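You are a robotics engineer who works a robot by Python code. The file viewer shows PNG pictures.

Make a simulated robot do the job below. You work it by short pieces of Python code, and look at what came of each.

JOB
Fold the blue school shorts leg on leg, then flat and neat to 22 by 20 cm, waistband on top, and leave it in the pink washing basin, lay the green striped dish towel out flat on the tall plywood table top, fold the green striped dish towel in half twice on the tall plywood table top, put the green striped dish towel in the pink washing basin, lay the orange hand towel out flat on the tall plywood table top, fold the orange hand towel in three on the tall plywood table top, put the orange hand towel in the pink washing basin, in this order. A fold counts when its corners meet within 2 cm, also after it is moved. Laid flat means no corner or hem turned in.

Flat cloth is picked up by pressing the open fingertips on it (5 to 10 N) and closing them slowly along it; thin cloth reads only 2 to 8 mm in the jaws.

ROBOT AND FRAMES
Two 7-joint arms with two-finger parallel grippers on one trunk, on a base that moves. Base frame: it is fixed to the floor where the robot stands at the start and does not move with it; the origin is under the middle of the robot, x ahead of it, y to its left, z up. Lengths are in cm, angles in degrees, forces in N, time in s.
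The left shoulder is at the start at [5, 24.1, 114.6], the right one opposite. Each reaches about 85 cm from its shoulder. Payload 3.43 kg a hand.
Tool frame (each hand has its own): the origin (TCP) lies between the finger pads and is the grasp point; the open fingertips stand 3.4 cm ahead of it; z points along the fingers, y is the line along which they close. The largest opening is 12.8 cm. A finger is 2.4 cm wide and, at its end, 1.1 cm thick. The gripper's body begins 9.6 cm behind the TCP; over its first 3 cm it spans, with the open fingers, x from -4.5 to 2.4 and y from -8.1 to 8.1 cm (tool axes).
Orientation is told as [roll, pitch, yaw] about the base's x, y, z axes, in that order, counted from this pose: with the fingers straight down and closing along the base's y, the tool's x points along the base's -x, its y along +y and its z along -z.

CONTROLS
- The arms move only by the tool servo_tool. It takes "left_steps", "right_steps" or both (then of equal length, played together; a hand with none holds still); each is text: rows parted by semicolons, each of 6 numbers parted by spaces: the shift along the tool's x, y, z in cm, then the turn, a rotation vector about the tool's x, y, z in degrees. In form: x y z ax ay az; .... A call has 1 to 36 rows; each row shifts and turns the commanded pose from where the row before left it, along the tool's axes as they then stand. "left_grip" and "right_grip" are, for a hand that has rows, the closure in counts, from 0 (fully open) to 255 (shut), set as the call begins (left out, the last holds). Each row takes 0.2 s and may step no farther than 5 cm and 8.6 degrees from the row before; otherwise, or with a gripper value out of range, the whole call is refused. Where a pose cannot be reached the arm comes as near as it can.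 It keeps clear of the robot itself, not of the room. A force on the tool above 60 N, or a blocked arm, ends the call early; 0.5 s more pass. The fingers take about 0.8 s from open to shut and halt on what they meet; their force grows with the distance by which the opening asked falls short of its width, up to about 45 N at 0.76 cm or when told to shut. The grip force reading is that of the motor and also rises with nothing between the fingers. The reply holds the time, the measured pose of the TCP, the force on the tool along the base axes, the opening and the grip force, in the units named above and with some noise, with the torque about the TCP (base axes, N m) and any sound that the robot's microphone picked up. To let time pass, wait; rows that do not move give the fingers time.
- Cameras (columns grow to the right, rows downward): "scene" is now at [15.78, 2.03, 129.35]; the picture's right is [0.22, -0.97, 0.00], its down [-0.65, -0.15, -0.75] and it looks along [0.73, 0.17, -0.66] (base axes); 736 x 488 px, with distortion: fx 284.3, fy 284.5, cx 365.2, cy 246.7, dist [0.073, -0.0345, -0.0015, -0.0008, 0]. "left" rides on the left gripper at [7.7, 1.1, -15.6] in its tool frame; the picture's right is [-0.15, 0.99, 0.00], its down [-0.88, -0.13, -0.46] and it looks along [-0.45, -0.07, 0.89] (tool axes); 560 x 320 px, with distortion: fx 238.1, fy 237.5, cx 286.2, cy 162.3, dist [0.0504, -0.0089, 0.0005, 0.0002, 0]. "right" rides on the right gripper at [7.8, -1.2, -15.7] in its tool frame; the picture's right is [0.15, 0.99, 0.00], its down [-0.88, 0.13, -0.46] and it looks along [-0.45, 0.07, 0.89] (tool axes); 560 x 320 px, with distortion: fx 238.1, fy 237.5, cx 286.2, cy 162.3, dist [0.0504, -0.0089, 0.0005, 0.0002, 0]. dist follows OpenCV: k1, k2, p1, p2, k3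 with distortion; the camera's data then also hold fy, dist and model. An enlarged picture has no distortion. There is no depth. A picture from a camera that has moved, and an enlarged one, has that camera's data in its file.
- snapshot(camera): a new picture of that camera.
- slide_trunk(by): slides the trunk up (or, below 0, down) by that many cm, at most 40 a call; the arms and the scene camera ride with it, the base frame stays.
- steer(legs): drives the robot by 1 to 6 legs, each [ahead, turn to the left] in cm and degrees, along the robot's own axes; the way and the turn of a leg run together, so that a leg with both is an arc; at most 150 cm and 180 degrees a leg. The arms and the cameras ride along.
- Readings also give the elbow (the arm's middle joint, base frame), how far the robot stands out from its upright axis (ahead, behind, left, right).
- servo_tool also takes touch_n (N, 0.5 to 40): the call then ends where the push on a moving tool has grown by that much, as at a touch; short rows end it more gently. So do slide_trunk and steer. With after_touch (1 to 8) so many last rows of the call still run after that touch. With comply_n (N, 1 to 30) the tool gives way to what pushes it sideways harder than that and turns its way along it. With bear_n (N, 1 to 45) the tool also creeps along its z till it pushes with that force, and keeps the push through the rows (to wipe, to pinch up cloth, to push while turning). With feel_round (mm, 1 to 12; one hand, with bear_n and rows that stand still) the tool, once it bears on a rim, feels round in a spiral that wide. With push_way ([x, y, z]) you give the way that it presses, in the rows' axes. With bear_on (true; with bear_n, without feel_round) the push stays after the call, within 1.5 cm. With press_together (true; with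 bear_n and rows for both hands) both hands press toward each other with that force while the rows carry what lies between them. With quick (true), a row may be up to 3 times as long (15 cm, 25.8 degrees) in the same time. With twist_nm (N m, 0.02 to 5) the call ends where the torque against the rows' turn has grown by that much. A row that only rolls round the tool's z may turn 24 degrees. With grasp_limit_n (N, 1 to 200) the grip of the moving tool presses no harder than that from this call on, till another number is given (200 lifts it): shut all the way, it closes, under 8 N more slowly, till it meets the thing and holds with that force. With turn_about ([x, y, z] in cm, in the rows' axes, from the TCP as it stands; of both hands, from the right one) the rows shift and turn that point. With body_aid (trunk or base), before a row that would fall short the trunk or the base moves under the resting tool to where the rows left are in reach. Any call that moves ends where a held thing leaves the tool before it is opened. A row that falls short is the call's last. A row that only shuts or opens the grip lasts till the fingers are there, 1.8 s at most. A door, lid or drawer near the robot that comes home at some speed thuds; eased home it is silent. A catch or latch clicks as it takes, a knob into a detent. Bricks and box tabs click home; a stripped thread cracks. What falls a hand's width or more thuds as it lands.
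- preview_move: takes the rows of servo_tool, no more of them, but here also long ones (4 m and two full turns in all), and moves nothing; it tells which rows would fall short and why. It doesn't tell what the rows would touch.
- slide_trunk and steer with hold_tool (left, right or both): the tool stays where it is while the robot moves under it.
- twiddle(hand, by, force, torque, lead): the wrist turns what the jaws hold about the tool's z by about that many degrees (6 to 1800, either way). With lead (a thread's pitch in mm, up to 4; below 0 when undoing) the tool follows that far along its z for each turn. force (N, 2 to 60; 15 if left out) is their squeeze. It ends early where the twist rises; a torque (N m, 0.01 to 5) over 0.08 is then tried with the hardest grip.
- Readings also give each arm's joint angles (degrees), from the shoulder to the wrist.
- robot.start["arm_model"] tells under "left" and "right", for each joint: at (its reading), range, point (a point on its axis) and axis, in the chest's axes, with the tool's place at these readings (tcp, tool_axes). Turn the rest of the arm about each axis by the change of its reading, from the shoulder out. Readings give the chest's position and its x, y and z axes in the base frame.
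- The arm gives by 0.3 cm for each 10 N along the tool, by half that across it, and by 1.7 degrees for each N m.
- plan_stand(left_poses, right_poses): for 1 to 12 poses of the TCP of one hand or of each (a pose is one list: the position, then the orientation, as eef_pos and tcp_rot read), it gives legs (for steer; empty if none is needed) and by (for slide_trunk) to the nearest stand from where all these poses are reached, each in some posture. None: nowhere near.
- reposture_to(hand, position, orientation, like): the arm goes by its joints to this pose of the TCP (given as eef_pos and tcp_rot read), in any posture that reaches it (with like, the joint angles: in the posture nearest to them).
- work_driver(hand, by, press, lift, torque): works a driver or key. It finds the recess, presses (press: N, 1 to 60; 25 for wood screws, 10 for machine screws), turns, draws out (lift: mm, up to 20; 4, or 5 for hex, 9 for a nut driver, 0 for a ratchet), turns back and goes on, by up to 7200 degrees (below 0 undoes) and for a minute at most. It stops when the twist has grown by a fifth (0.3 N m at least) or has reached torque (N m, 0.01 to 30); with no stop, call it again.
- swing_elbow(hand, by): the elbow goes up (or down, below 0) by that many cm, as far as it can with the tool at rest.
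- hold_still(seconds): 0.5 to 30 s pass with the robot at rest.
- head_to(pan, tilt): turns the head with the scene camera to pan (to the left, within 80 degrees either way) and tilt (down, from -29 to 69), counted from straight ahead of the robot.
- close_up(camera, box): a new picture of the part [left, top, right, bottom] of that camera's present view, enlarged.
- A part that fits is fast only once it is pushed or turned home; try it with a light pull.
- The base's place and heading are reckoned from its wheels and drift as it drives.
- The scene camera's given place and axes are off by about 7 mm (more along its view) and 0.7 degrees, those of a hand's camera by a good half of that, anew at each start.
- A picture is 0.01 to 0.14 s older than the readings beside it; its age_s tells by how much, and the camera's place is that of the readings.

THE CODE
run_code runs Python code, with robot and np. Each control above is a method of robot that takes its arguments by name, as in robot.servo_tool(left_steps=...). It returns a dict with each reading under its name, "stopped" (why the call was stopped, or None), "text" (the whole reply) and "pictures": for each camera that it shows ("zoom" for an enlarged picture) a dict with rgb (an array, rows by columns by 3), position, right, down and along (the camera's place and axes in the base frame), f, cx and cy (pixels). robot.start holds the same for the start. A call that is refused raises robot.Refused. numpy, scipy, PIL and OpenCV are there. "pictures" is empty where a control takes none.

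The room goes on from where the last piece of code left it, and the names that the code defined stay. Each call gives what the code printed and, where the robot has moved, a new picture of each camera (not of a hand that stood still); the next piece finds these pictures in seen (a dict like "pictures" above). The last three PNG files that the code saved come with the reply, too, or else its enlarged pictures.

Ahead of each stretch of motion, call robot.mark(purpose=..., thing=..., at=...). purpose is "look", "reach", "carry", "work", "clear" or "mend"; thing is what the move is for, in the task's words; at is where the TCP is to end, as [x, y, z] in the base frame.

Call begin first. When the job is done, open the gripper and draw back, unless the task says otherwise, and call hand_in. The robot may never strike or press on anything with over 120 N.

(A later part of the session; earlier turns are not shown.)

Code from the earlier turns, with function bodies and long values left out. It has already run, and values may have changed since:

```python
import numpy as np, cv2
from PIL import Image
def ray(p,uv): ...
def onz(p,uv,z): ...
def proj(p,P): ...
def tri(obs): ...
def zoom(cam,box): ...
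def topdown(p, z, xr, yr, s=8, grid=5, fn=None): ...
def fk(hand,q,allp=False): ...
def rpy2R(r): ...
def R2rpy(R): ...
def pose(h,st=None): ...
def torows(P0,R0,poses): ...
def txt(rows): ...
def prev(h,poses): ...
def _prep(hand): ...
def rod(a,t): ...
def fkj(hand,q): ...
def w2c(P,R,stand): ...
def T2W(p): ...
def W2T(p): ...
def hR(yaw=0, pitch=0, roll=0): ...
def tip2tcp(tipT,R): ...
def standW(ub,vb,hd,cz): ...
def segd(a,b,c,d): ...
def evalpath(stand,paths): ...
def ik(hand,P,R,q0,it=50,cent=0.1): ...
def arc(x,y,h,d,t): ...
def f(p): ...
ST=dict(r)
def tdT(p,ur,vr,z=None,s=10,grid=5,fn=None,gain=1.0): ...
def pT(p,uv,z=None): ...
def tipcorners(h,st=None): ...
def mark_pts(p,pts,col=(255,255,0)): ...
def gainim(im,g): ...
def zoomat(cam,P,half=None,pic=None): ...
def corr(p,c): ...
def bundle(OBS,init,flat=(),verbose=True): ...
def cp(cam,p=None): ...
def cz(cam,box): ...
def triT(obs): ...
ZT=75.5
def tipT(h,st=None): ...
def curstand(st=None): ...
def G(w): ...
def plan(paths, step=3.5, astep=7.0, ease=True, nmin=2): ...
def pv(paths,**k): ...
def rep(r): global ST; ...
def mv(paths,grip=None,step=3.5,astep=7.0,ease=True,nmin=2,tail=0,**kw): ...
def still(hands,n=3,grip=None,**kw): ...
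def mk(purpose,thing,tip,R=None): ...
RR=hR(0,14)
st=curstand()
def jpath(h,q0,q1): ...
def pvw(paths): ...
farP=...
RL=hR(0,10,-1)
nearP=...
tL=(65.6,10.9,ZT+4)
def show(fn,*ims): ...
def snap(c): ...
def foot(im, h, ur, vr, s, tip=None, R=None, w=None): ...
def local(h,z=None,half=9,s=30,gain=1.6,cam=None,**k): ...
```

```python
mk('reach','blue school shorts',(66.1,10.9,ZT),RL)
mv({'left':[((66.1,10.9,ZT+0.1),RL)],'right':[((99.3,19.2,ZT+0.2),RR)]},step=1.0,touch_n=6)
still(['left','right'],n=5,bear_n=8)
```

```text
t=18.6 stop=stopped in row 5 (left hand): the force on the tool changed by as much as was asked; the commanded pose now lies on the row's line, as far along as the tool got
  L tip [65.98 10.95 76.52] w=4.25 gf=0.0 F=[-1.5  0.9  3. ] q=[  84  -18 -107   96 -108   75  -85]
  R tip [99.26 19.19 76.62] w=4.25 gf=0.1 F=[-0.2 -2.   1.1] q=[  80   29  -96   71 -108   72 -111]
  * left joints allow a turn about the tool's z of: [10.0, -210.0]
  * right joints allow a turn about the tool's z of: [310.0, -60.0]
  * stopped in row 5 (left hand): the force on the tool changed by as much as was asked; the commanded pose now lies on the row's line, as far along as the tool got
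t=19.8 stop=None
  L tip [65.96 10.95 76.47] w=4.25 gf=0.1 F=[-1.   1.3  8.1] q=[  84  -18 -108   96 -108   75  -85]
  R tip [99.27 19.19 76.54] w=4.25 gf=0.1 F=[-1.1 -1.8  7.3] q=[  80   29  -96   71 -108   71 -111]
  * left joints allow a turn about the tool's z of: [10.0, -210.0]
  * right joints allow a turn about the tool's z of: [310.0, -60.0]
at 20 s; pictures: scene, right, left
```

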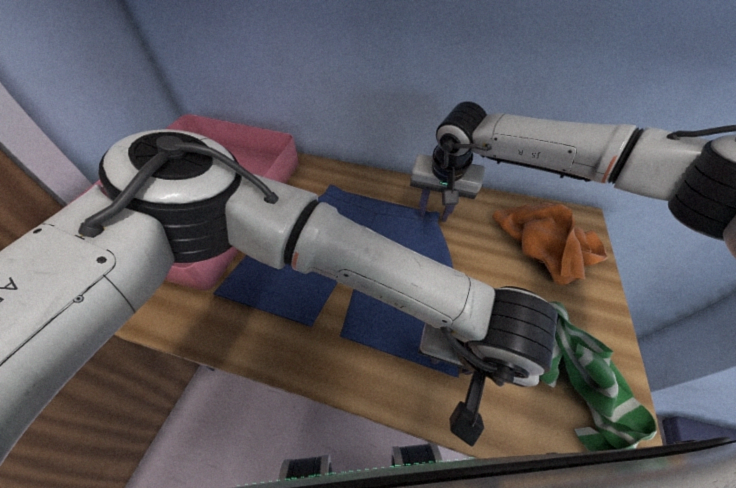

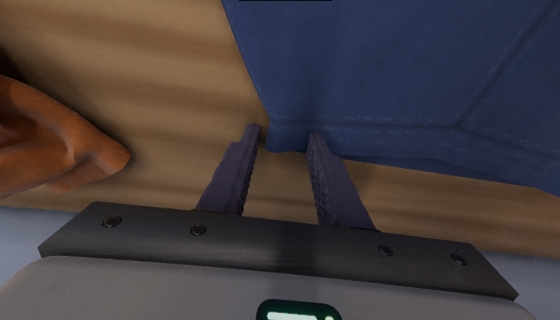

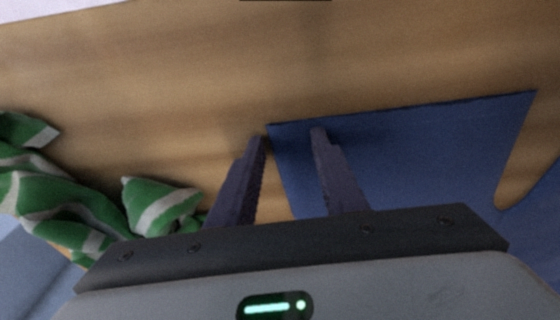

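```python
ZT=75.9
mk('work','blue school shorts',(66.0,10.9,76.5),RL)
still(['left','right'],n=6,grip={'left':0,'right':0},bear_n=8,grasp_limit_n=7.5)
def tipzoom(h,gain=1.7,hw=70):
    p=snap(h);P,R=pose(h);c=proj(p,P+3*R[:,2])[0]
    return gainim(zoom(h,[c[0]-hw,c[1]-hw*.6,c[0]+hw,c[1]+hw*.6])['rgb'],gain)
show('a.png',tipzoom('left'),tipzoom('right'))
```

```text
t=23.9 stop=None
  L tip [66.05 10.9  76.47] w=0.62 gf=10.1 F=[0.1 1.7 6.1] q=[  84  -18 -108   96 -108   75  -84]
  R tip [99.33 19.38 76.56] w=0.95 gf=5.0 F=[-1.8 -0.4  9.4] q=[  80   29  -96   71 -108   71 -111]
  * left joints allow a turn about the tool's z of: [0.0, -210.0]
  * right joints allow a turn about the tool's z of: [310.0, -60.0]
at 24 s; pictures: scene, right, left, a.png
```

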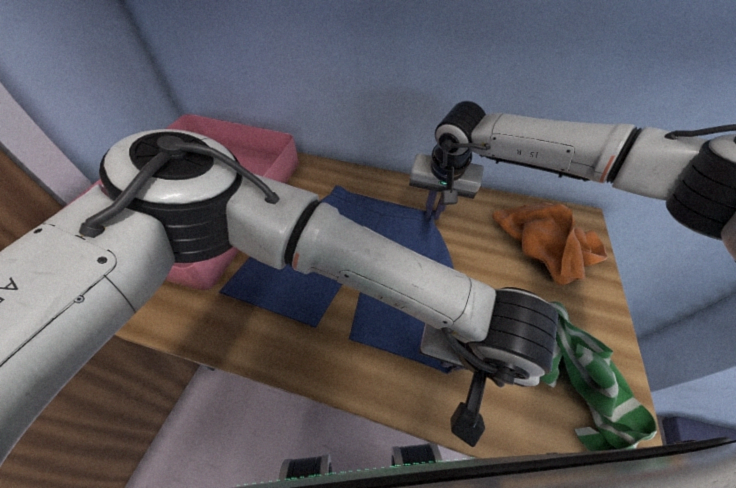

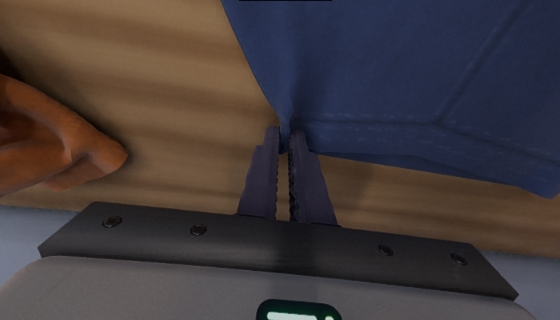

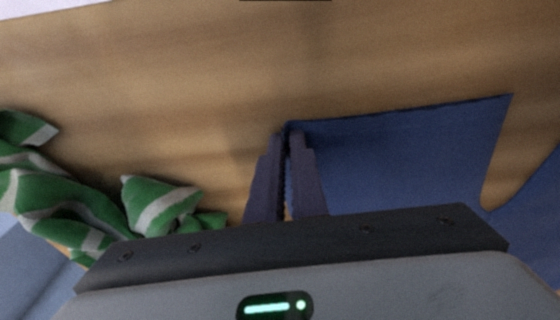

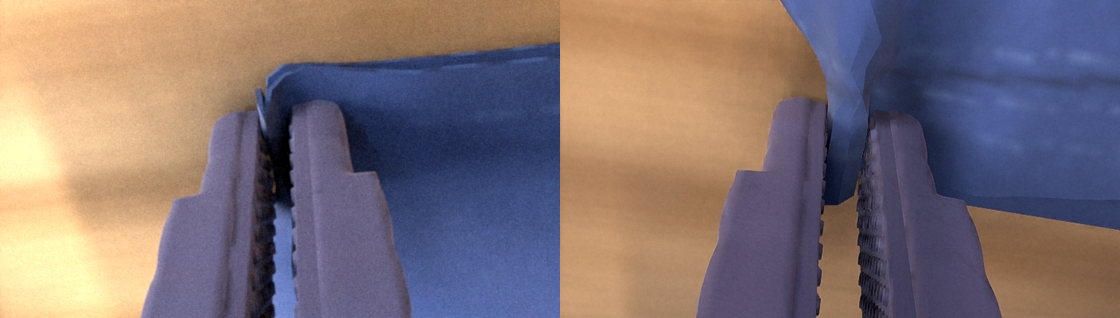

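```python
for nl in (((64.5,7.5,ZT+7),hR(0,10,-18)),((64.5,7,ZT+6),hR(0,10,-25)),((64,7,ZT+6),hR(0,5,-20)),((64,6.5,ZT+6),hR(0,8,-28))):
  nearP=[nl,((64,15,91),hR(0,8,-15)),((64,26,96),hR(0,5)),((64,40,90),hR(0,5)),((63.5,48,ZT+1),hR(0,5,-10))]
  farP=[((97.5,15.5,ZT+6),hR(0,18,-15)),((97.3,19,86),hR(0,20,-8)),((97.3,25,88),hR(0,20)),((97.3,33,84),hR(0,22)),((97.3,38.5,ZT+1),hR(0,25))]
  print(pvw({'left':nearP,'right':farP})[:220]);print('   ',pv({'left':nearP[:1],'right':farP[:1]})[:200])
```

```text
every row is in reach
    4 rows: every row is in reach
every row is in reach
    5 rows: every row is in reach
every row is in reach
    4 rows: every row is in reach
every row is in reach
    5 rows: every row is in reach
at 24 s; pictures: scene
```

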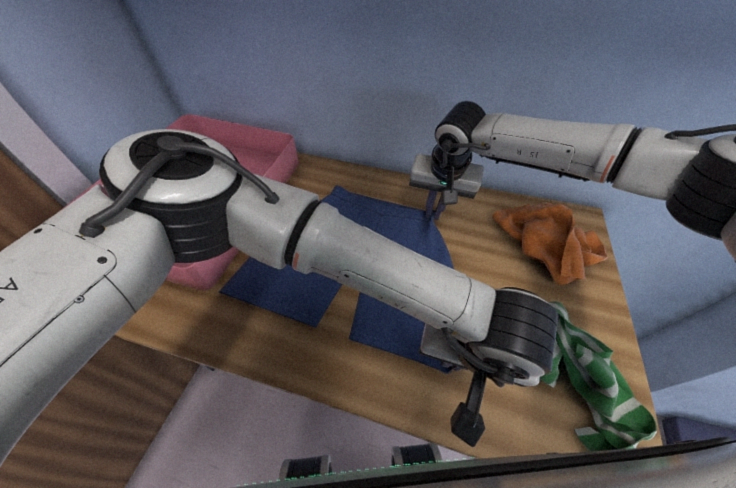

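```python
still(['left','right'],n=1,grip={'left':0,'right':0},grasp_limit_n=30)
mk('work','blue school shorts',(64.5,7,ZT+6),hR(0,10,-20))
mv({'left':[((64.5,7,ZT+6),hR(0,10,-20))],'right':[((97.7,15.5,ZT+6),hR(0,18,-15))]},step=1.5,astep=5)
S=snap('scene');tdT(S,(52,115),(-15,70),z=ZT+0.3,s=12,fn='a.png',gain=1.5)
show('b.png',tipzoom('left'),tipzoom('right'))
```

```text
t=25.1 stop=None
  L tip [66.05 10.89 76.47] w=0.45 gf=35.6 F=[0.6 0.8 6. ] q=[  84  -18 -108   96 -108   74  -84]
  R tip [99.33 19.42 76.57] w=0.72 gf=34.2 F=[-1.1  1.   8.4] q=[  80   29  -96   71 -108   71 -111]
  * left joints allow a turn about the tool's z of: [0.0, -210.0]
  * right joints allow a turn about the tool's z of: [310.0, -60.0]
t=26.7 stop=None
  L tip [64.48  7.05 81.65] w=0.45 gf=27.2 F=[ 1.3  1.7 -0.6] q=[  84   -7 -100  108 -111   64  -85]
  R tip [97.75 15.32 81.39] w=0.70 gf=32.9 F=[-0.3 -0.4  2. ] q=[  87   26 -100   77 -111   88 -102]
  * left joints allow a turn about the tool's z of: [90.0, -280.0]
  * right joints allow a turn about the tool's z of: [300.0, -70.0]
at 27 s; pictures: scene, right, left, a.png, b.png
```

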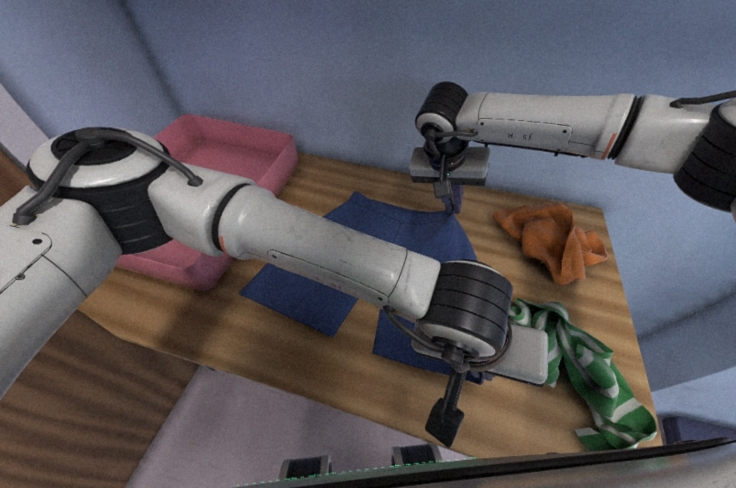

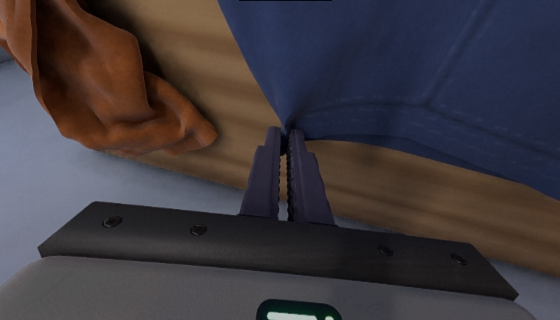

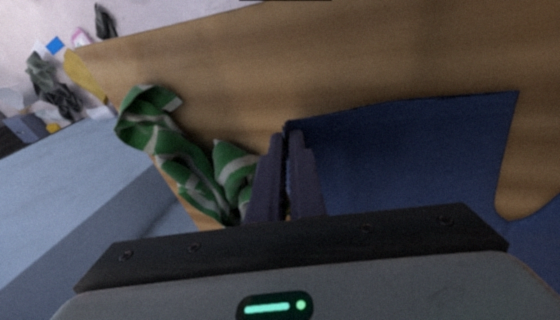

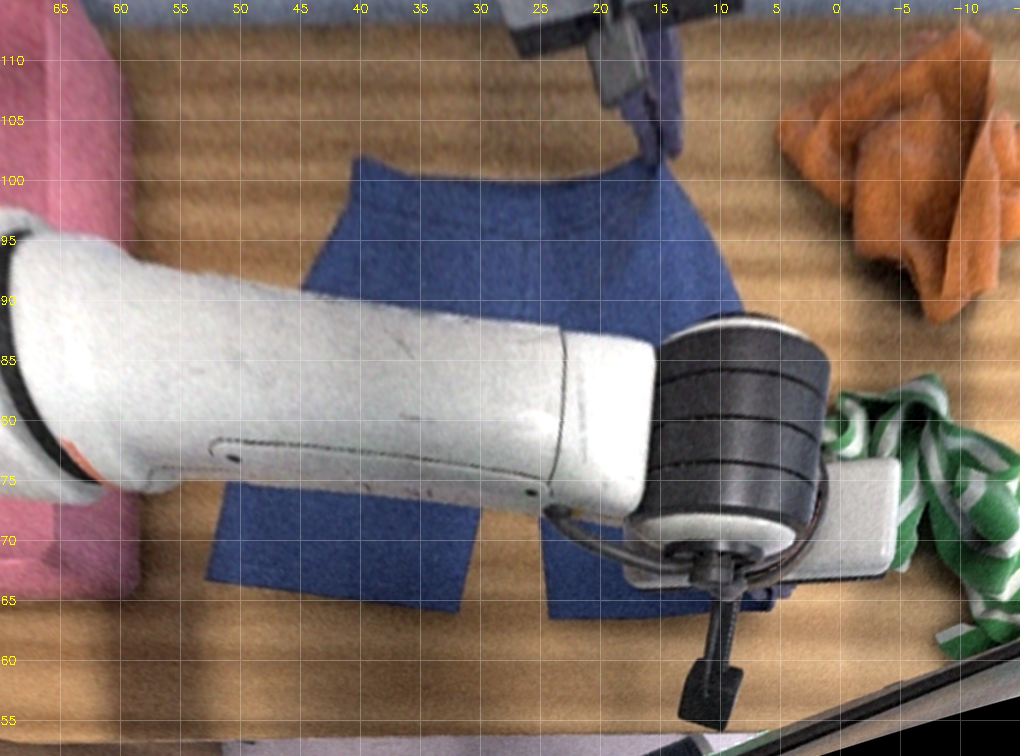

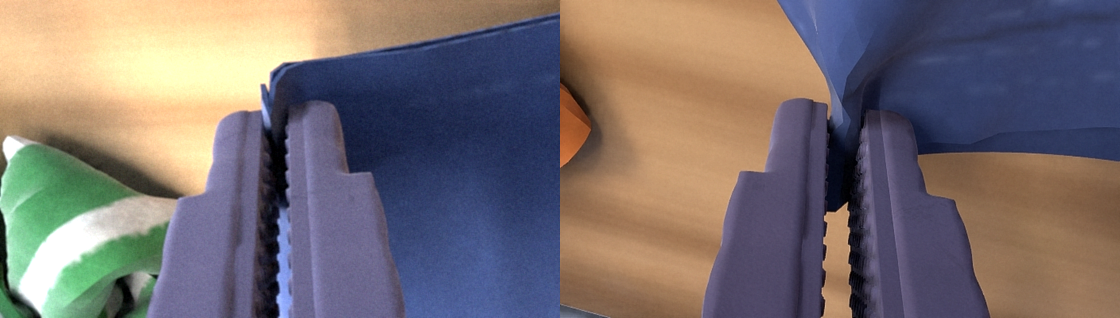

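```python
def ztd(cam,ur,vr,z=None,s=30,grid=2,gain=1.6,fn=None):
    zz=ZT+0.3 if z is None else z;p=snap(cam)
    c=proj(p,[T2W([a,b,zz]) for a in ur for b in vr]);H,W=p['rgb'].shape[:2]
    box=[max(c[:,0].min()-3,0),max(c[:,1].min()-3,0),min(c[:,0].max()+3,W),min(c[:,1].max()+3,H)]
    return tdT(cz(cam,box),ur,vr,z=zz,s=s,grid=grid,gain=gain,fn=fn)
show('a.png',ztd('scene',(60,76),(20,57),s=20),ztd('scene',(90,106),(22,46),s=20))
def arcpath(c,r0,r1,u0,u1,ph0,phs,k=0.95):
    o=[]
    for ph in phs:
        s=(ph-ph0)/(180-ph0);r_=r0+(r1-r0)*min(1,s*2.2)
        o.append((u0+(u1-u0)*s,c-r_*np.cos(np.radians(ph)),ZT+0.4+k*r_*np.sin(np.radians(ph))))
    return o
phs=[45,70,95,120,145,168]
npts=arcpath(28.8,22.3,20.5,64.5,68.2,15,phs);fpts=arcpath(25.8,11.8,11.4,97.75,99.2,26,[50,72,95,118,141,162])
nearP=[(p,hR(0,a,b)) for p,a,b in zip(npts,(10,8,5,5,5,5),(-18,-14,-12,-14,-16,-16))]
farP=[(p,hR(0,a,b)) for p,a,b in zip(fpts,(20,22,24,26,28,30),(-10,-6,-3,-2,-2,-2))]
print(np.round(npts,1),np.round(fpts,1))
print(pv({'left':nearP+[((68.2,49.2,ZT+1),hR(0,5,-16))],'right':farP+[((99.2,37.5,ZT+1),hR(0,30,-2))]},step=3))
```

```text
[[65.2 13.5 90.8]
 [65.7 21.6 95. ]
 [66.3 30.6 95.7]
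 [66.9 39.  93.2]
 [67.4 45.6 87.5]
 [67.9 48.9 80.3]] [[98.  18.3 84.8]
 [98.2 22.2 86.7]
 [98.4 26.8 87.1]
 [98.6 31.2 85.9]
 [98.8 34.7 83.1]
 [99.  36.6 79.6]]
21 rows: every row is in reach
at 27 s; pictures: scene, a.png
```

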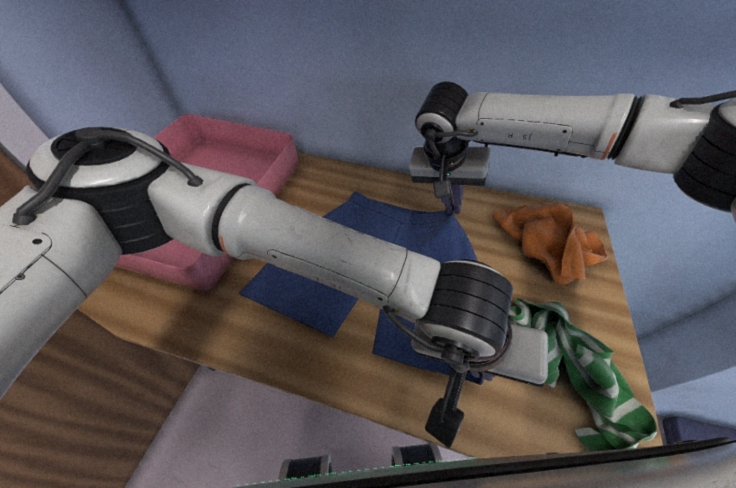

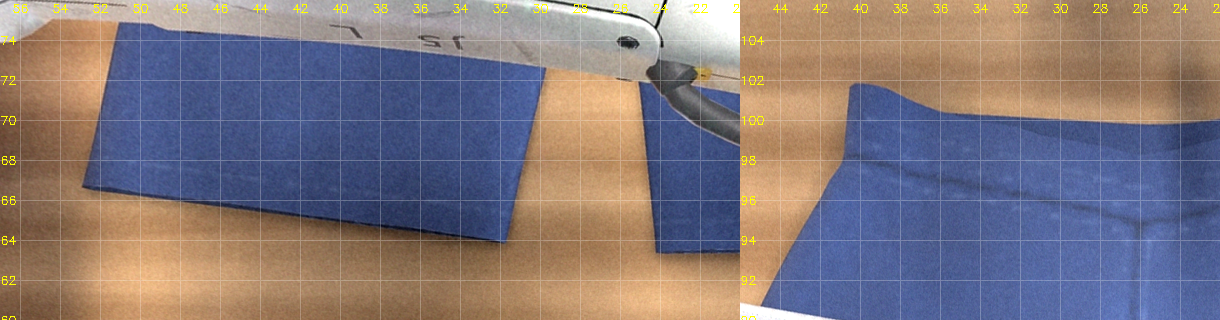

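```python
mk('work','blue school shorts',nearP[-1][0],nearP[-1][1])
mv({'left':nearP,'right':farP},step=2.6)
show('a.png',local('left',z=ZT+0.4),local('right',z=ZT+0.6))
S=snap('scene');tdT(S,(52,115),(0,70),z=ZT+0.5,s=12,fn='b.png',gain=1.5);
```

```text
t=32.3 stop=None
  L tip [68.05 48.84 80.32] w=0.45 gf=27.4 F=[-1.6  1.7  1.8] q=[  77   53  -88  105  -88   72 -154]
  R tip [98.92 36.59 79.59] w=0.70 gf=32.6 F=[ 1.6 -2.5  1.9] q=[  82   -3 -100   47 -120   72  -98]
  * left joints allow a turn about the tool's z of: [10.0, -320.0]
  * right joints allow a turn about the tool's z of: [280.0, -70.0]
at 32 s; pictures: scene, right, left, a.png, b.png
```

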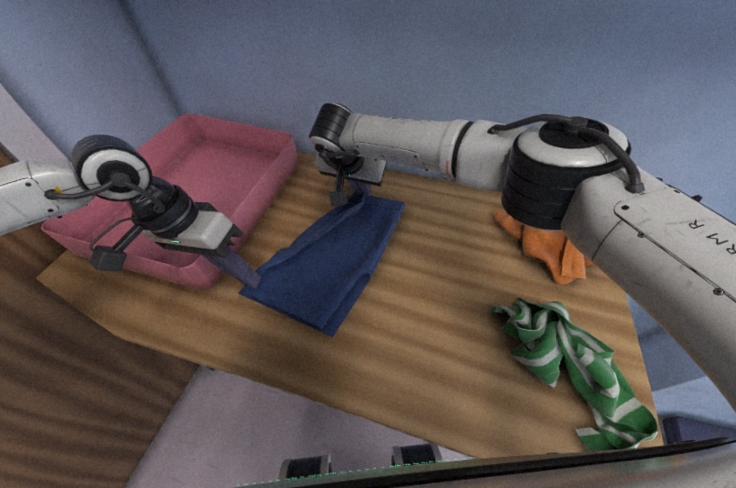

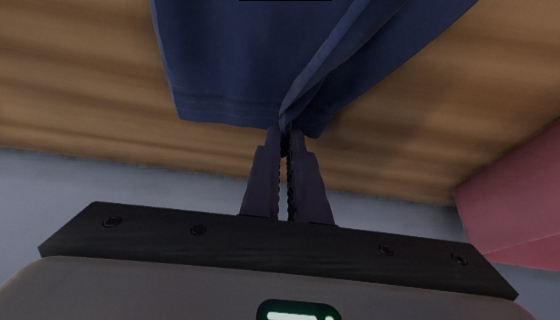

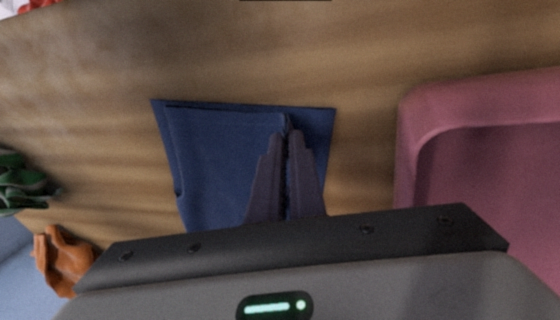

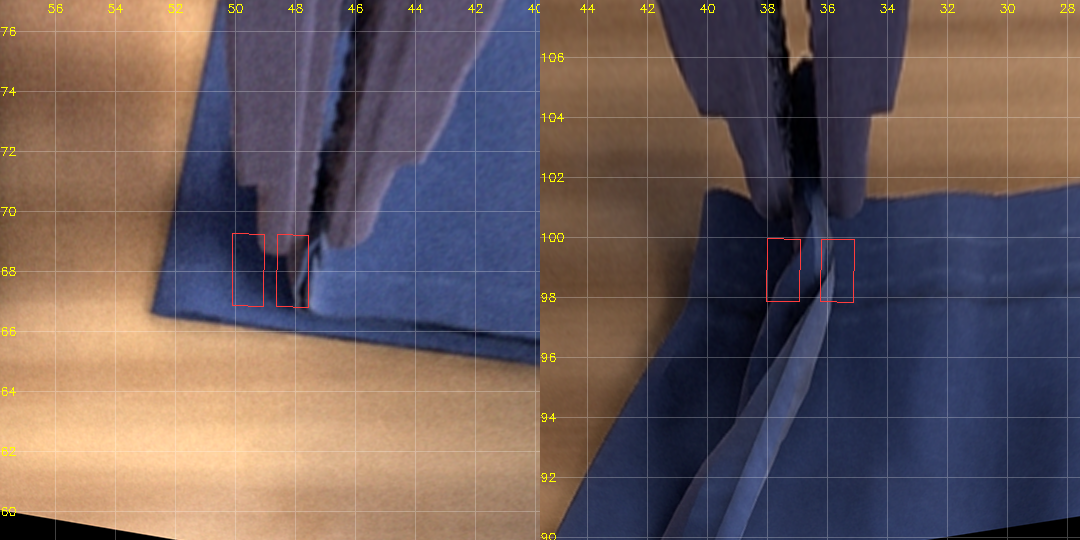

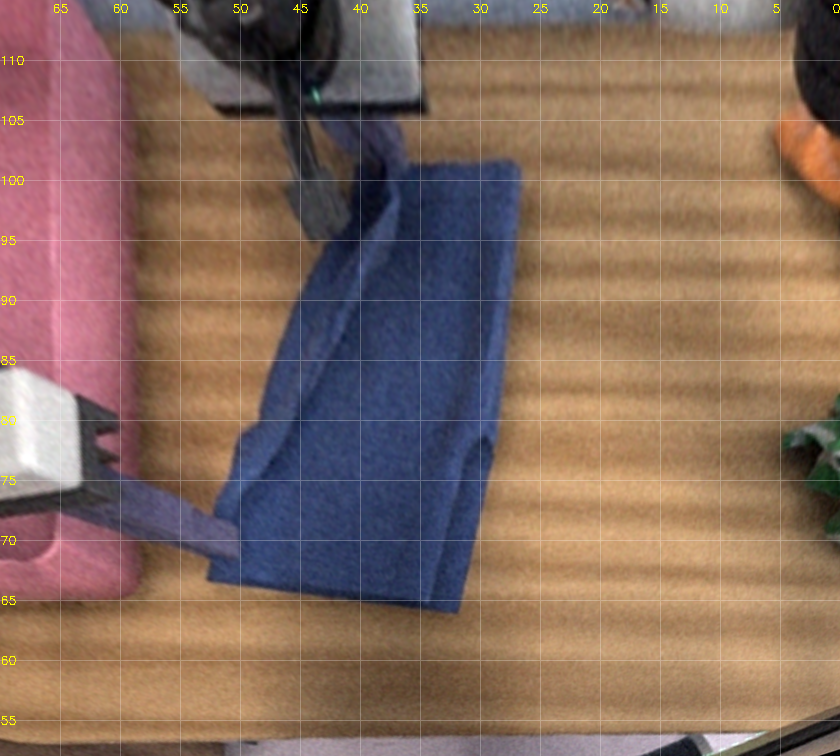

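```python
show('a.png',gainim(zoom('scene',[285,270,375,345])['rgb'],1.9))
show('b.png',gainim(zoom('left',[135,80,245,160])['rgb'],1.9),gainim(zoom('left',[150,150,260,235])['rgb'],1.9))
show('c.png',gainim(zoom('scene',[230,170,420,340])['rgb'],1.9))
```

```text
at 32 s; pictures: a.png, b.png, c.png
```

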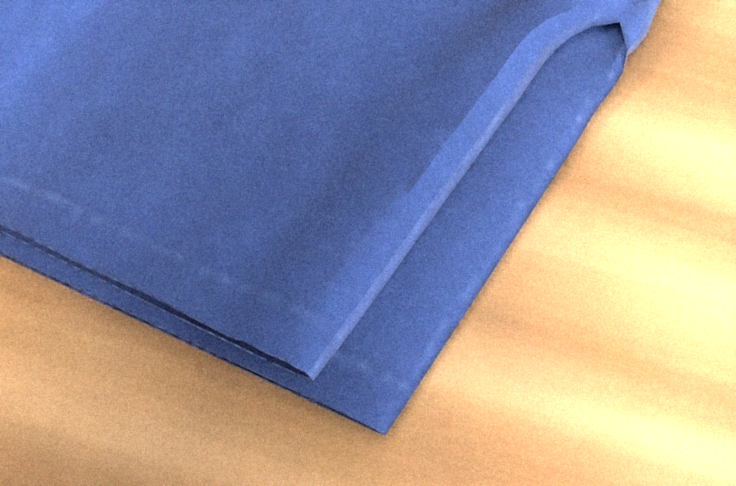

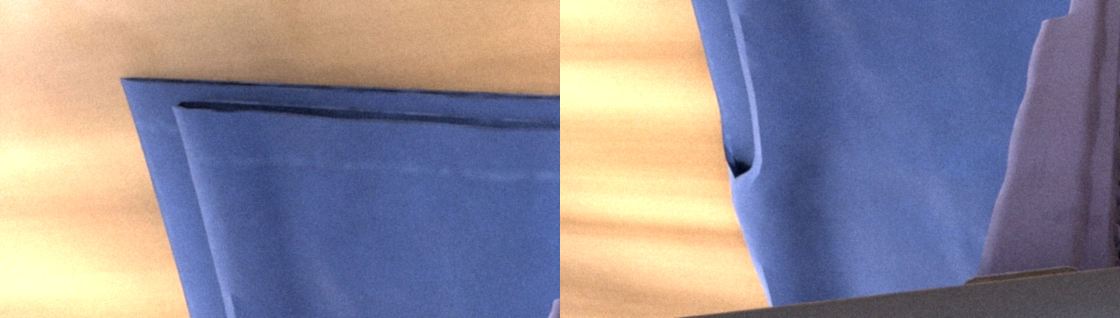

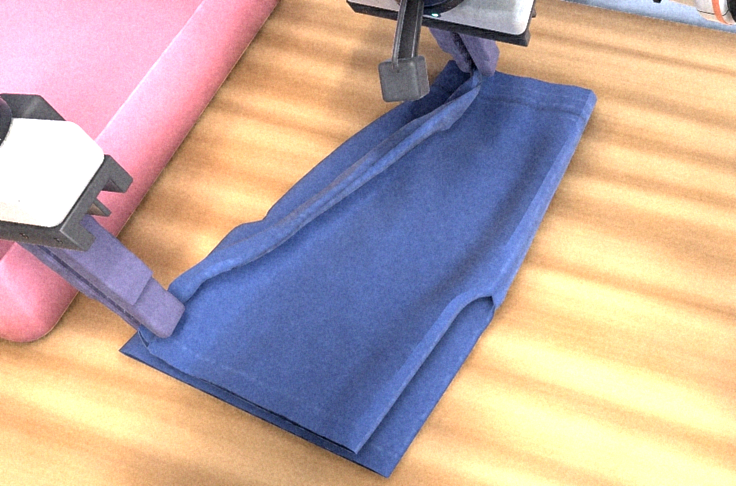

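```python
za=cz('scene',[285,270,375,345]);zb=cz('left',[135,80,245,160]);zc=cz('left',[150,150,260,235])
print('top inner',triT([(za,(311,378)),(zb,(173,107))]))
print('low inner',triT([(za,(386,434)),(zb,(120,78))]))
print('crotch',triT([(za,(620,23)),(zc,(177,178))]))
```

```text
top inner (array([64.61, 34.15, 77.  ]), array([0.08, 0.08]))
low inner (array([63.97, 31.77, 76.04]), array([0.01, 0.01]))
crotch (array([78.2 , 29.25, 77.06]), array([0.03, 0.03]))
at 32 s; pictures: 125_zoom.png, 126_zoom.png, 127_zoom.png
```

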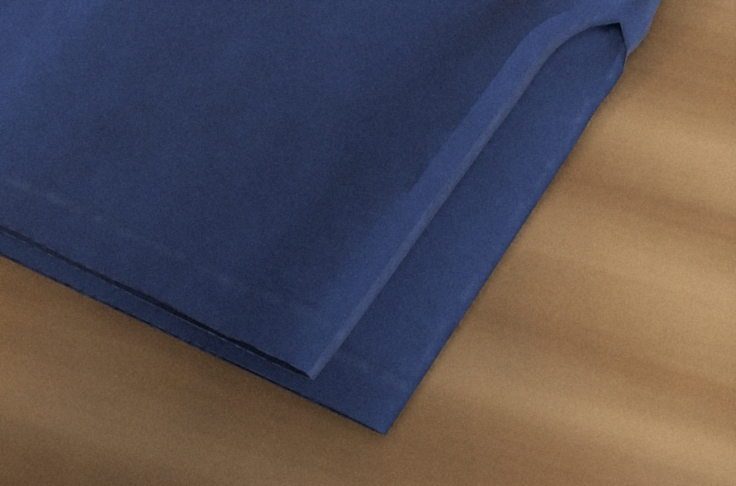

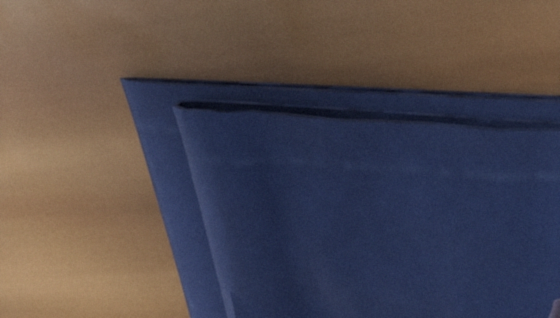

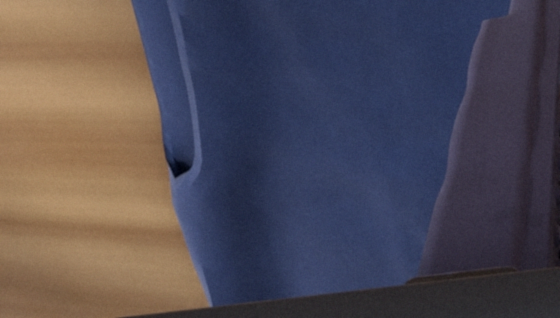

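```python
up={'left':[((67.2,41,88),hR(0,5,-14)),((66.2,31,95),hR(0,5,-10))],'right':[((98.7,32.5,83.3),hR(0,27,-2)),((98.4,27.8,86.6),hR(0,25,-2))]}
dn={'left':[((66.7,37,88.8),hR(0,5,-14)),((67.4,44.6,81.5),hR(0,5,-18))],'right':[((98.6,31.3,83),hR(0,27,-2)),((98.9,34.7,79.8),hR(0,29,-2))]}
print(pv({h:up[h]+dn[h] for h in up}))
mk('mend','blue school shorts',*dn['left'][-1])
mv(up,step=3)
S=snap('scene');a=tdT(S,(55,110),(10,65),z=ZT+0.5,s=11,gain=1.5)
mv(dn,step=2.5)
S=snap('scene');b=tdT(S,(55,110),(10,65),z=ZT+0.5,s=11,gain=1.5)
show('a.png',a,b)
za=cz('scene',[285,270,375,345]);show('b.png',gainim(za['rgb'],1.7))
```

```text
14 rows: every row is in reach
t=34.6 stop=None
  L tip [66.29 31.   95.12] w=0.45 gf=27.1 F=[-0.6  1.3 -0.7] q=[  96   29  -82  117  -81   86 -113]
  R tip [98.44 27.83 86.68] w=0.70 gf=32.9 F=[-1.1 -1.1  0.6] q=[  90   17  -97   73 -114   82  -98]
  * left joints allow a turn about the tool's z of: [60.0, -290.0]
  * right joints allow a turn about the tool's z of: [290.0, -70.0]
t=37.8 stop=None
  L tip [67.38 44.74 81.48] w=0.45 gf=27.9 F=[-1.1  0.1  0.1] q=[  78   52  -88  110  -88   71 -147]
  R tip [98.85 34.73 79.75] w=0.70 gf=32.8 F=[-0.9 -1.7  0.3] q=[  83    2 -100   54 -119   73  -97]
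  * left joints allow a turn about the tool's z of: [20.0, -320.0]
  * right joints allow a turn about the tool's z of: [280.0, -70.0]
at 38 s; pictures: scene, right, left, a.png, b.png
```

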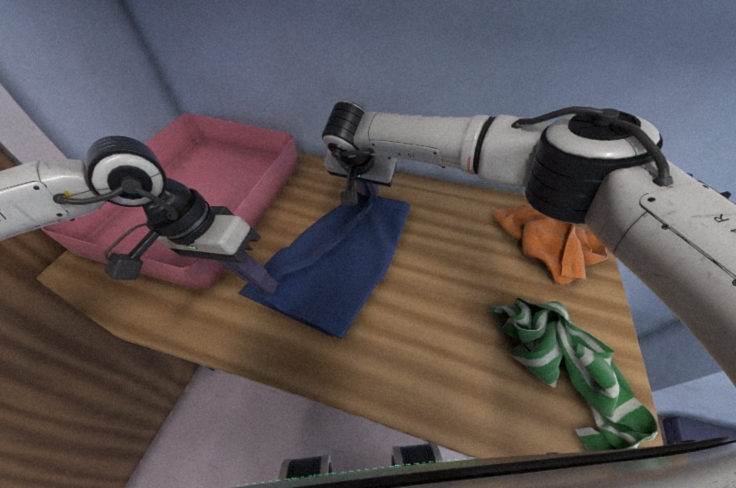

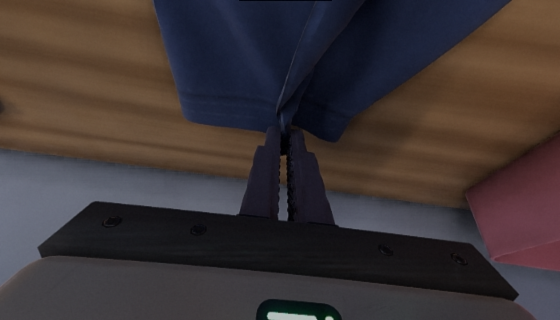

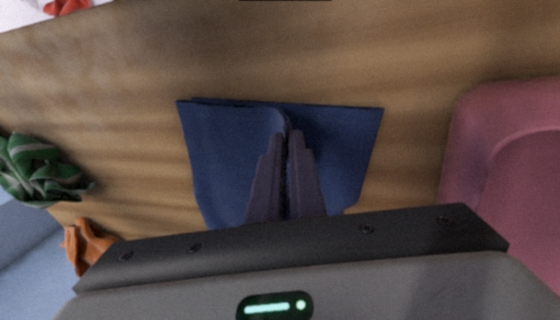

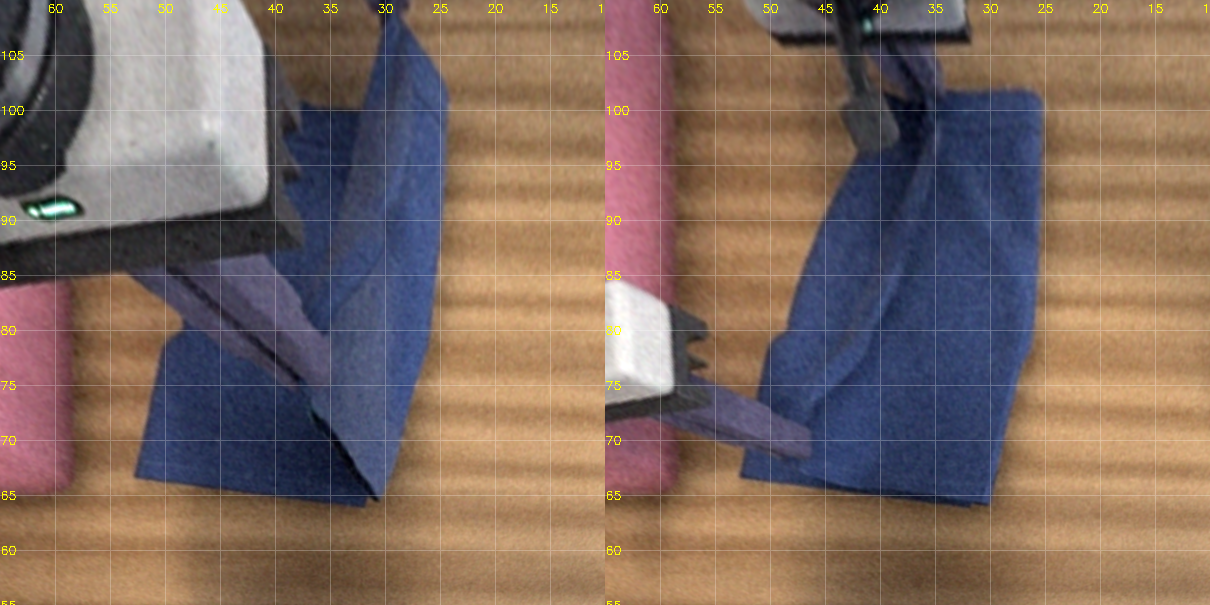

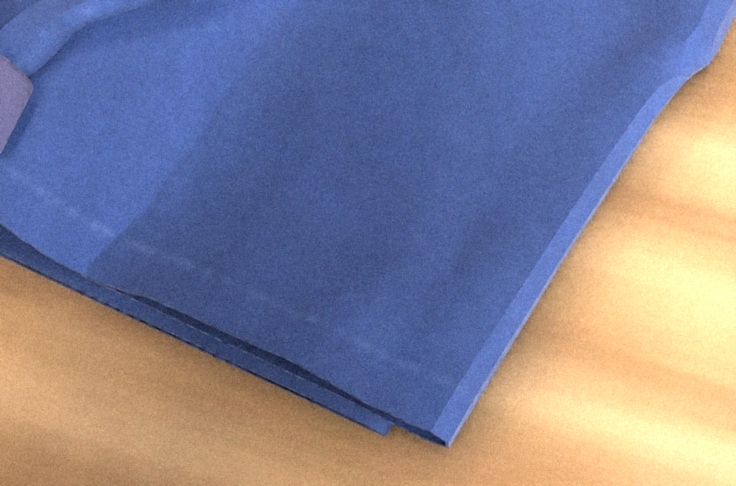

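```python
fin={'left':[((68.0,49.4,77.5),hR(0,5,-19))],'right':[((99.1,37.2,77.9),hR(0,30,-3))]}
mk('work','blue school shorts',*fin['left'][-1])
mv(fin,step=1.5)
S=snap('scene');b=ztd('scene',(58,106),(20,60),z=ZT+0.8,s=15,grid=5)
show('a.png',b)
show('b.png',tipzoom('left',hw=100),tipzoom('right',hw=100))
```

```text
t=39.8 stop=None
  L tip [68.02 49.3  77.52] w=0.45 gf=27.3 F=[-1.7 -0.6 -0.4] q=[  73   54  -89  101  -86   68 -160]
  R tip [99.09 37.17 77.92] w=0.70 gf=33.0 F=[ 0.4 -2.   0.9] q=[  80   -7 -101   40 -120   71 -100]
  * left joints allow a turn about the tool's z of: [10.0, -330.0]
  * right joints allow a turn about the tool's z of: [280.0, -70.0]
at 40 s; pictures: scene, right, left, a.png, b.png
```

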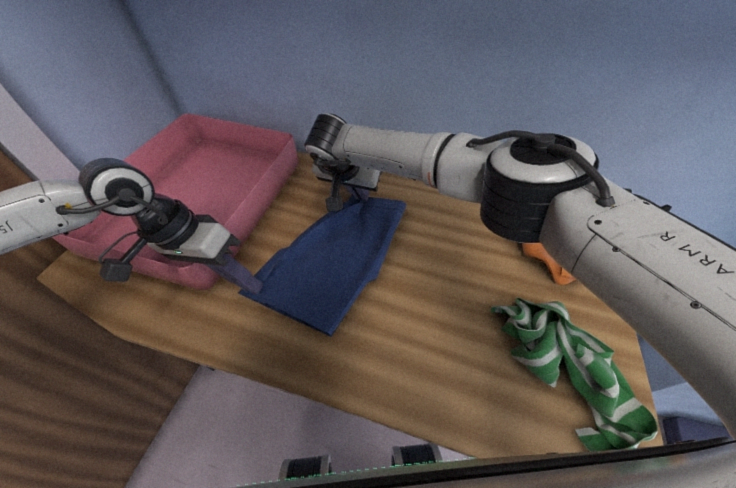

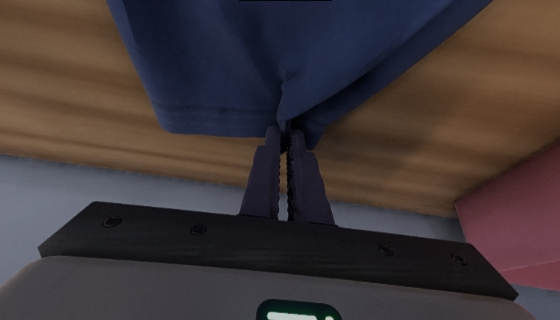

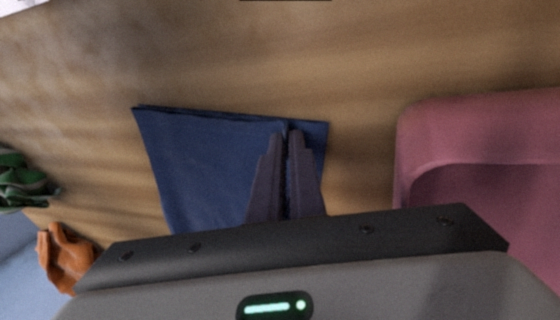

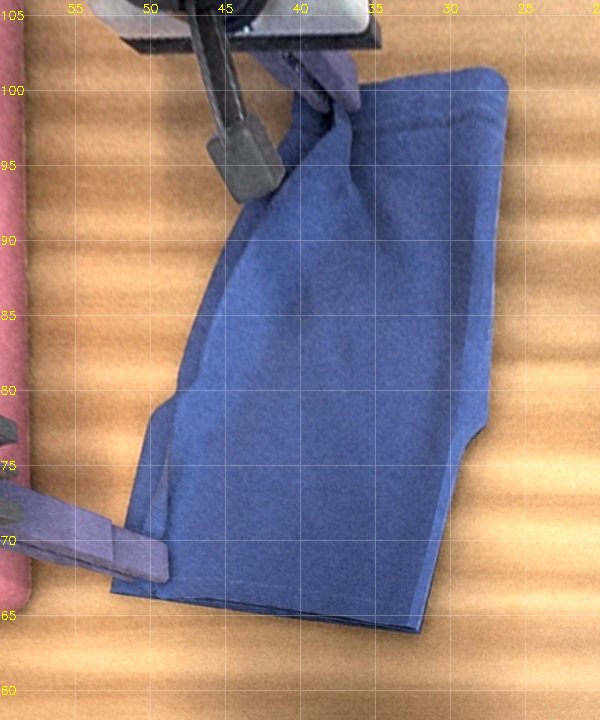

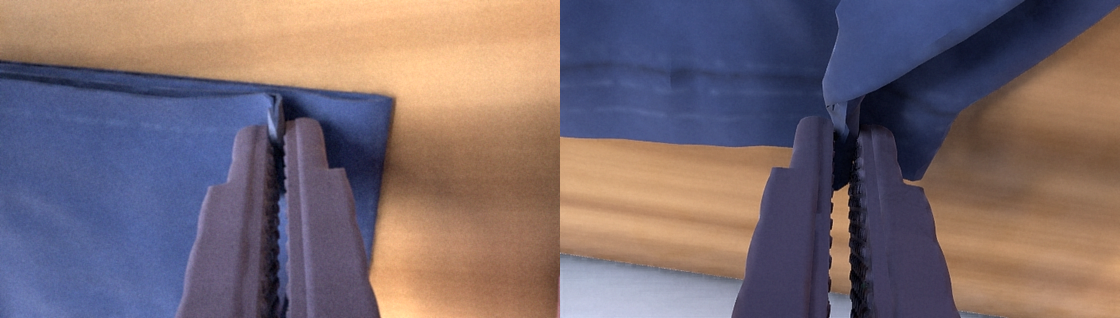

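```python
def release(paths,grip,wait=2,**k):
    rows=plan(paths,**k)
    a={h+'_steps':txt(np.r_[np.zeros((wait,6)),v]) for h,v in rows.items()}
    for h,w in grip.items():a[h+'_grip']=G(w)
    return rep(robot.servo_tool(**a,grasp_limit_n=200))
out={'left':[((68.2,51.2,78.3),hR(0,5,-17)),((68.2,52.5,83),hR(0,5,-10))],'right':[((99.1,39,78.7),hR(0,31,-1)),((98.5,39.5,83.5),hR(0,31,0))]}
print(pv(out))
mk('clear','blue school shorts',*out['left'][-1])
release(out,{'left':4.2,'right':4.2},wait=3,step=1.5)
b=ztd('scene',(58,106),(20,60),z=ZT+0.8,s=15,grid=5)
show('a.png',b)
show('b.png',tipzoom('left',hw=100),tipzoom('right',hw=100))
```

```text
3 rows: every row is in reach
t=43.0 stop=None
  L tip [68.19 52.62 82.97] w=4.25 gf=0.1 F=[ 0.8  0.3 -0.2] q=[  82   55  -89  105  -89   77 -154]
  R tip [98.58 39.51 83.53] w=4.20 gf=0.1 F=[-1.  -1.6  1.2] q=[  85   -6  -99   45 -118   74  -99]
  * left joints allow a turn about the tool's z of: [10.0, -320.0]
  * right joints allow a turn about the tool's z of: [280.0, -70.0]
at 43 s; pictures: scene, right, left, a.png, b.png
```

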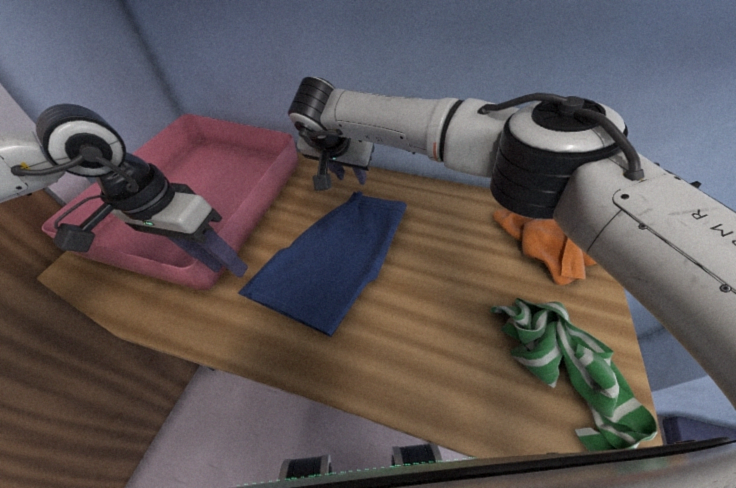

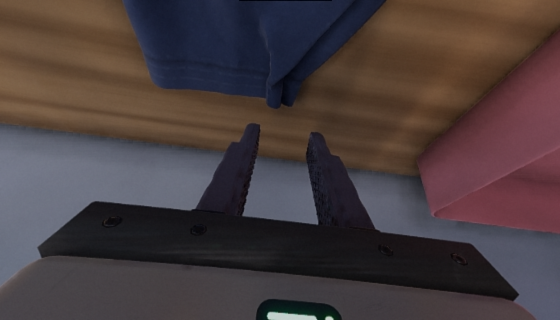

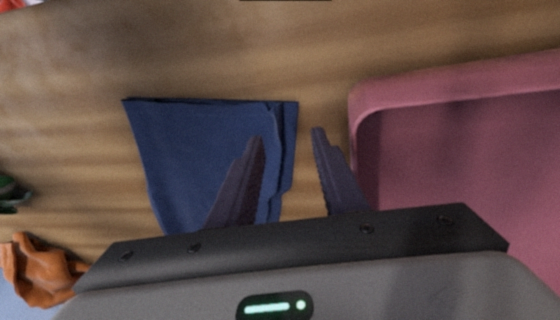

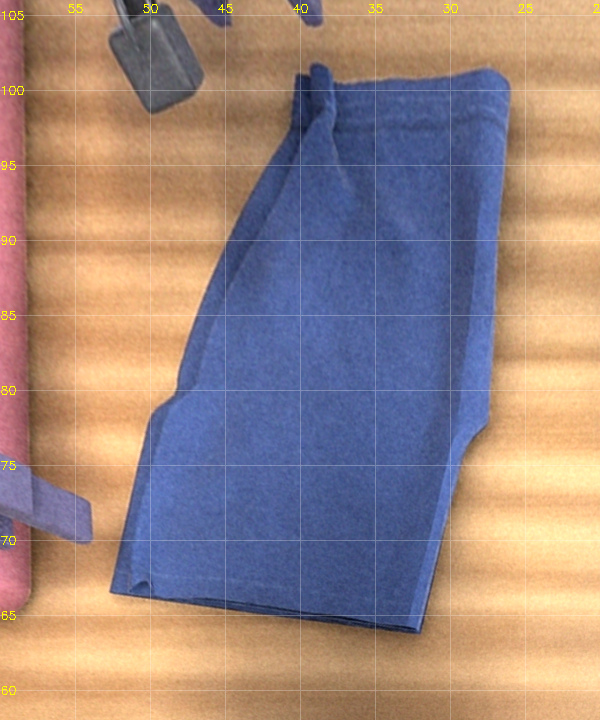

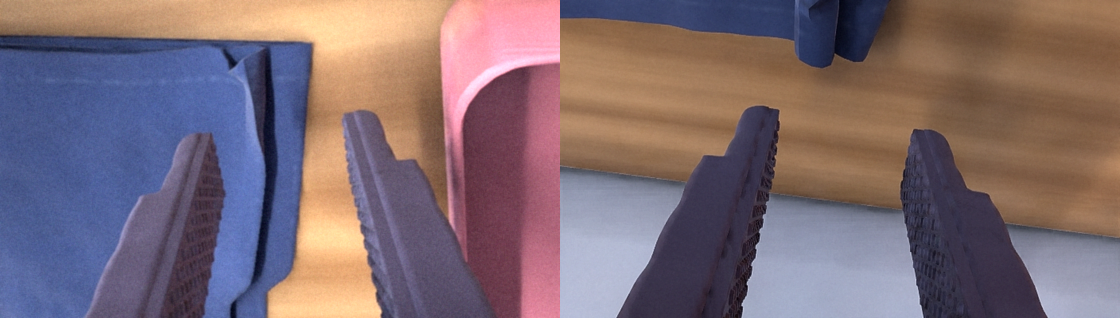

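```python
z1=cz('scene',[225,265,295,312]);z2=cz('scene',[330,180,400,226]);z3=cz('right',[235,45,330,115]);z4=cz('left',[235,85,330,160])
show('a.png',gainim(z1['rgb'],1.8),gainim(z4['rgb'],1.8));show('b.png',gainim(z2['rgb'],1.8),gainim(z3['rgb'],2.2))
```

```text
at 43 s; pictures: a.png, b.png
```

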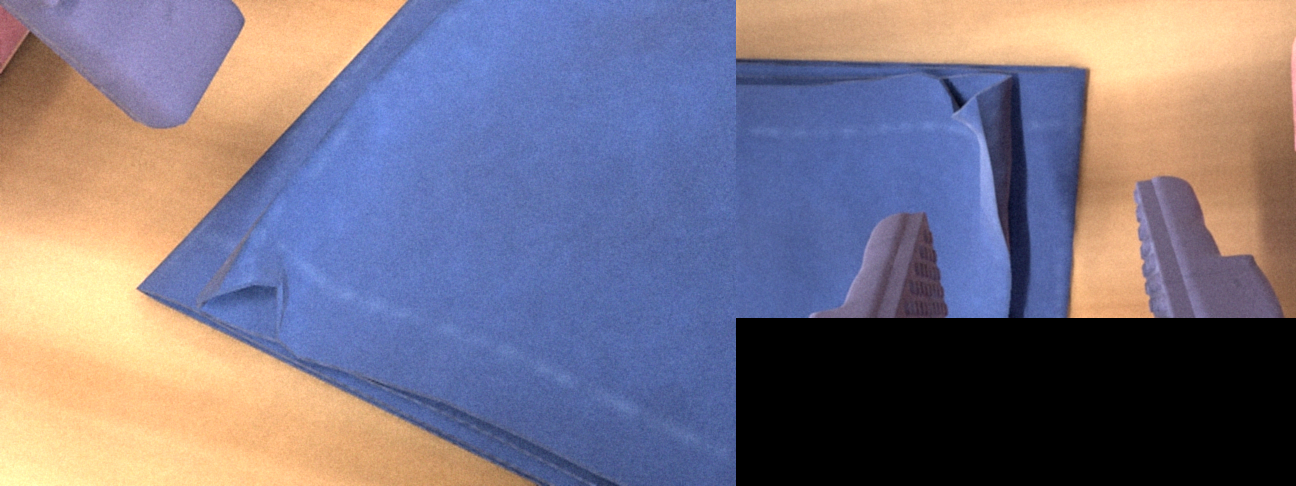

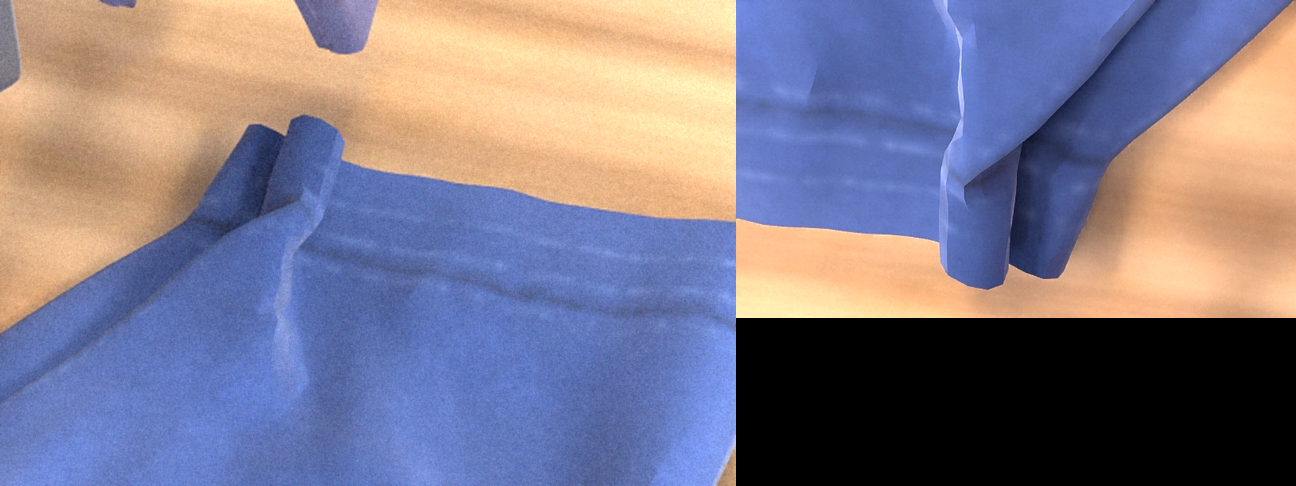

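```python
for n,a,b in (('corner',(200,305),(277,75)),('apex',(277,287),(219,115)),('inner foot',(280,340),(199,72)),('low corner',(138,290),(353,68))):
    print(n,triT([(z1,a),(z4,b)]))
for n,a,b in (('roll top',(308,116),(244,288)),('kink',(312,205),(222,183)),('low waist',(252,125),(318,278)),('low seam',(188,221),(377,158)),('ridge',(300,250),(224,125))):
    print(n,triT([(z2,a),(z3,b)]))
```

```text
corner (array([66.46, 51.26, 76.82]), array([0.01, 0.01]))
apex (array([67.06, 49.72, 77.44]), array([0.06, 0.06]))
inner foot (array([66.14, 49.3 , 77.03]), array([0.04, 0.04]))
low corner (array([66.72, 53.07, 75.99]), array([0.05, 0.05]))
roll top (array([99.9 , 38.33, 78.5 ]), array([0.05, 0.05]))
kink (array([97.9 , 37.59, 77.59]), array([0.03, 0.03]))
low waist (array([100.59,  40.02,  77.15]), array([0.06, 0.06]))
low seam (array([98.01, 40.86, 75.95]), array([0.01, 0.01]))
ridge (array([96.74, 37.52, 77.22]), array([0.03, 0.03]))
at 43 s; pictures: none, as the robot has not moved
```

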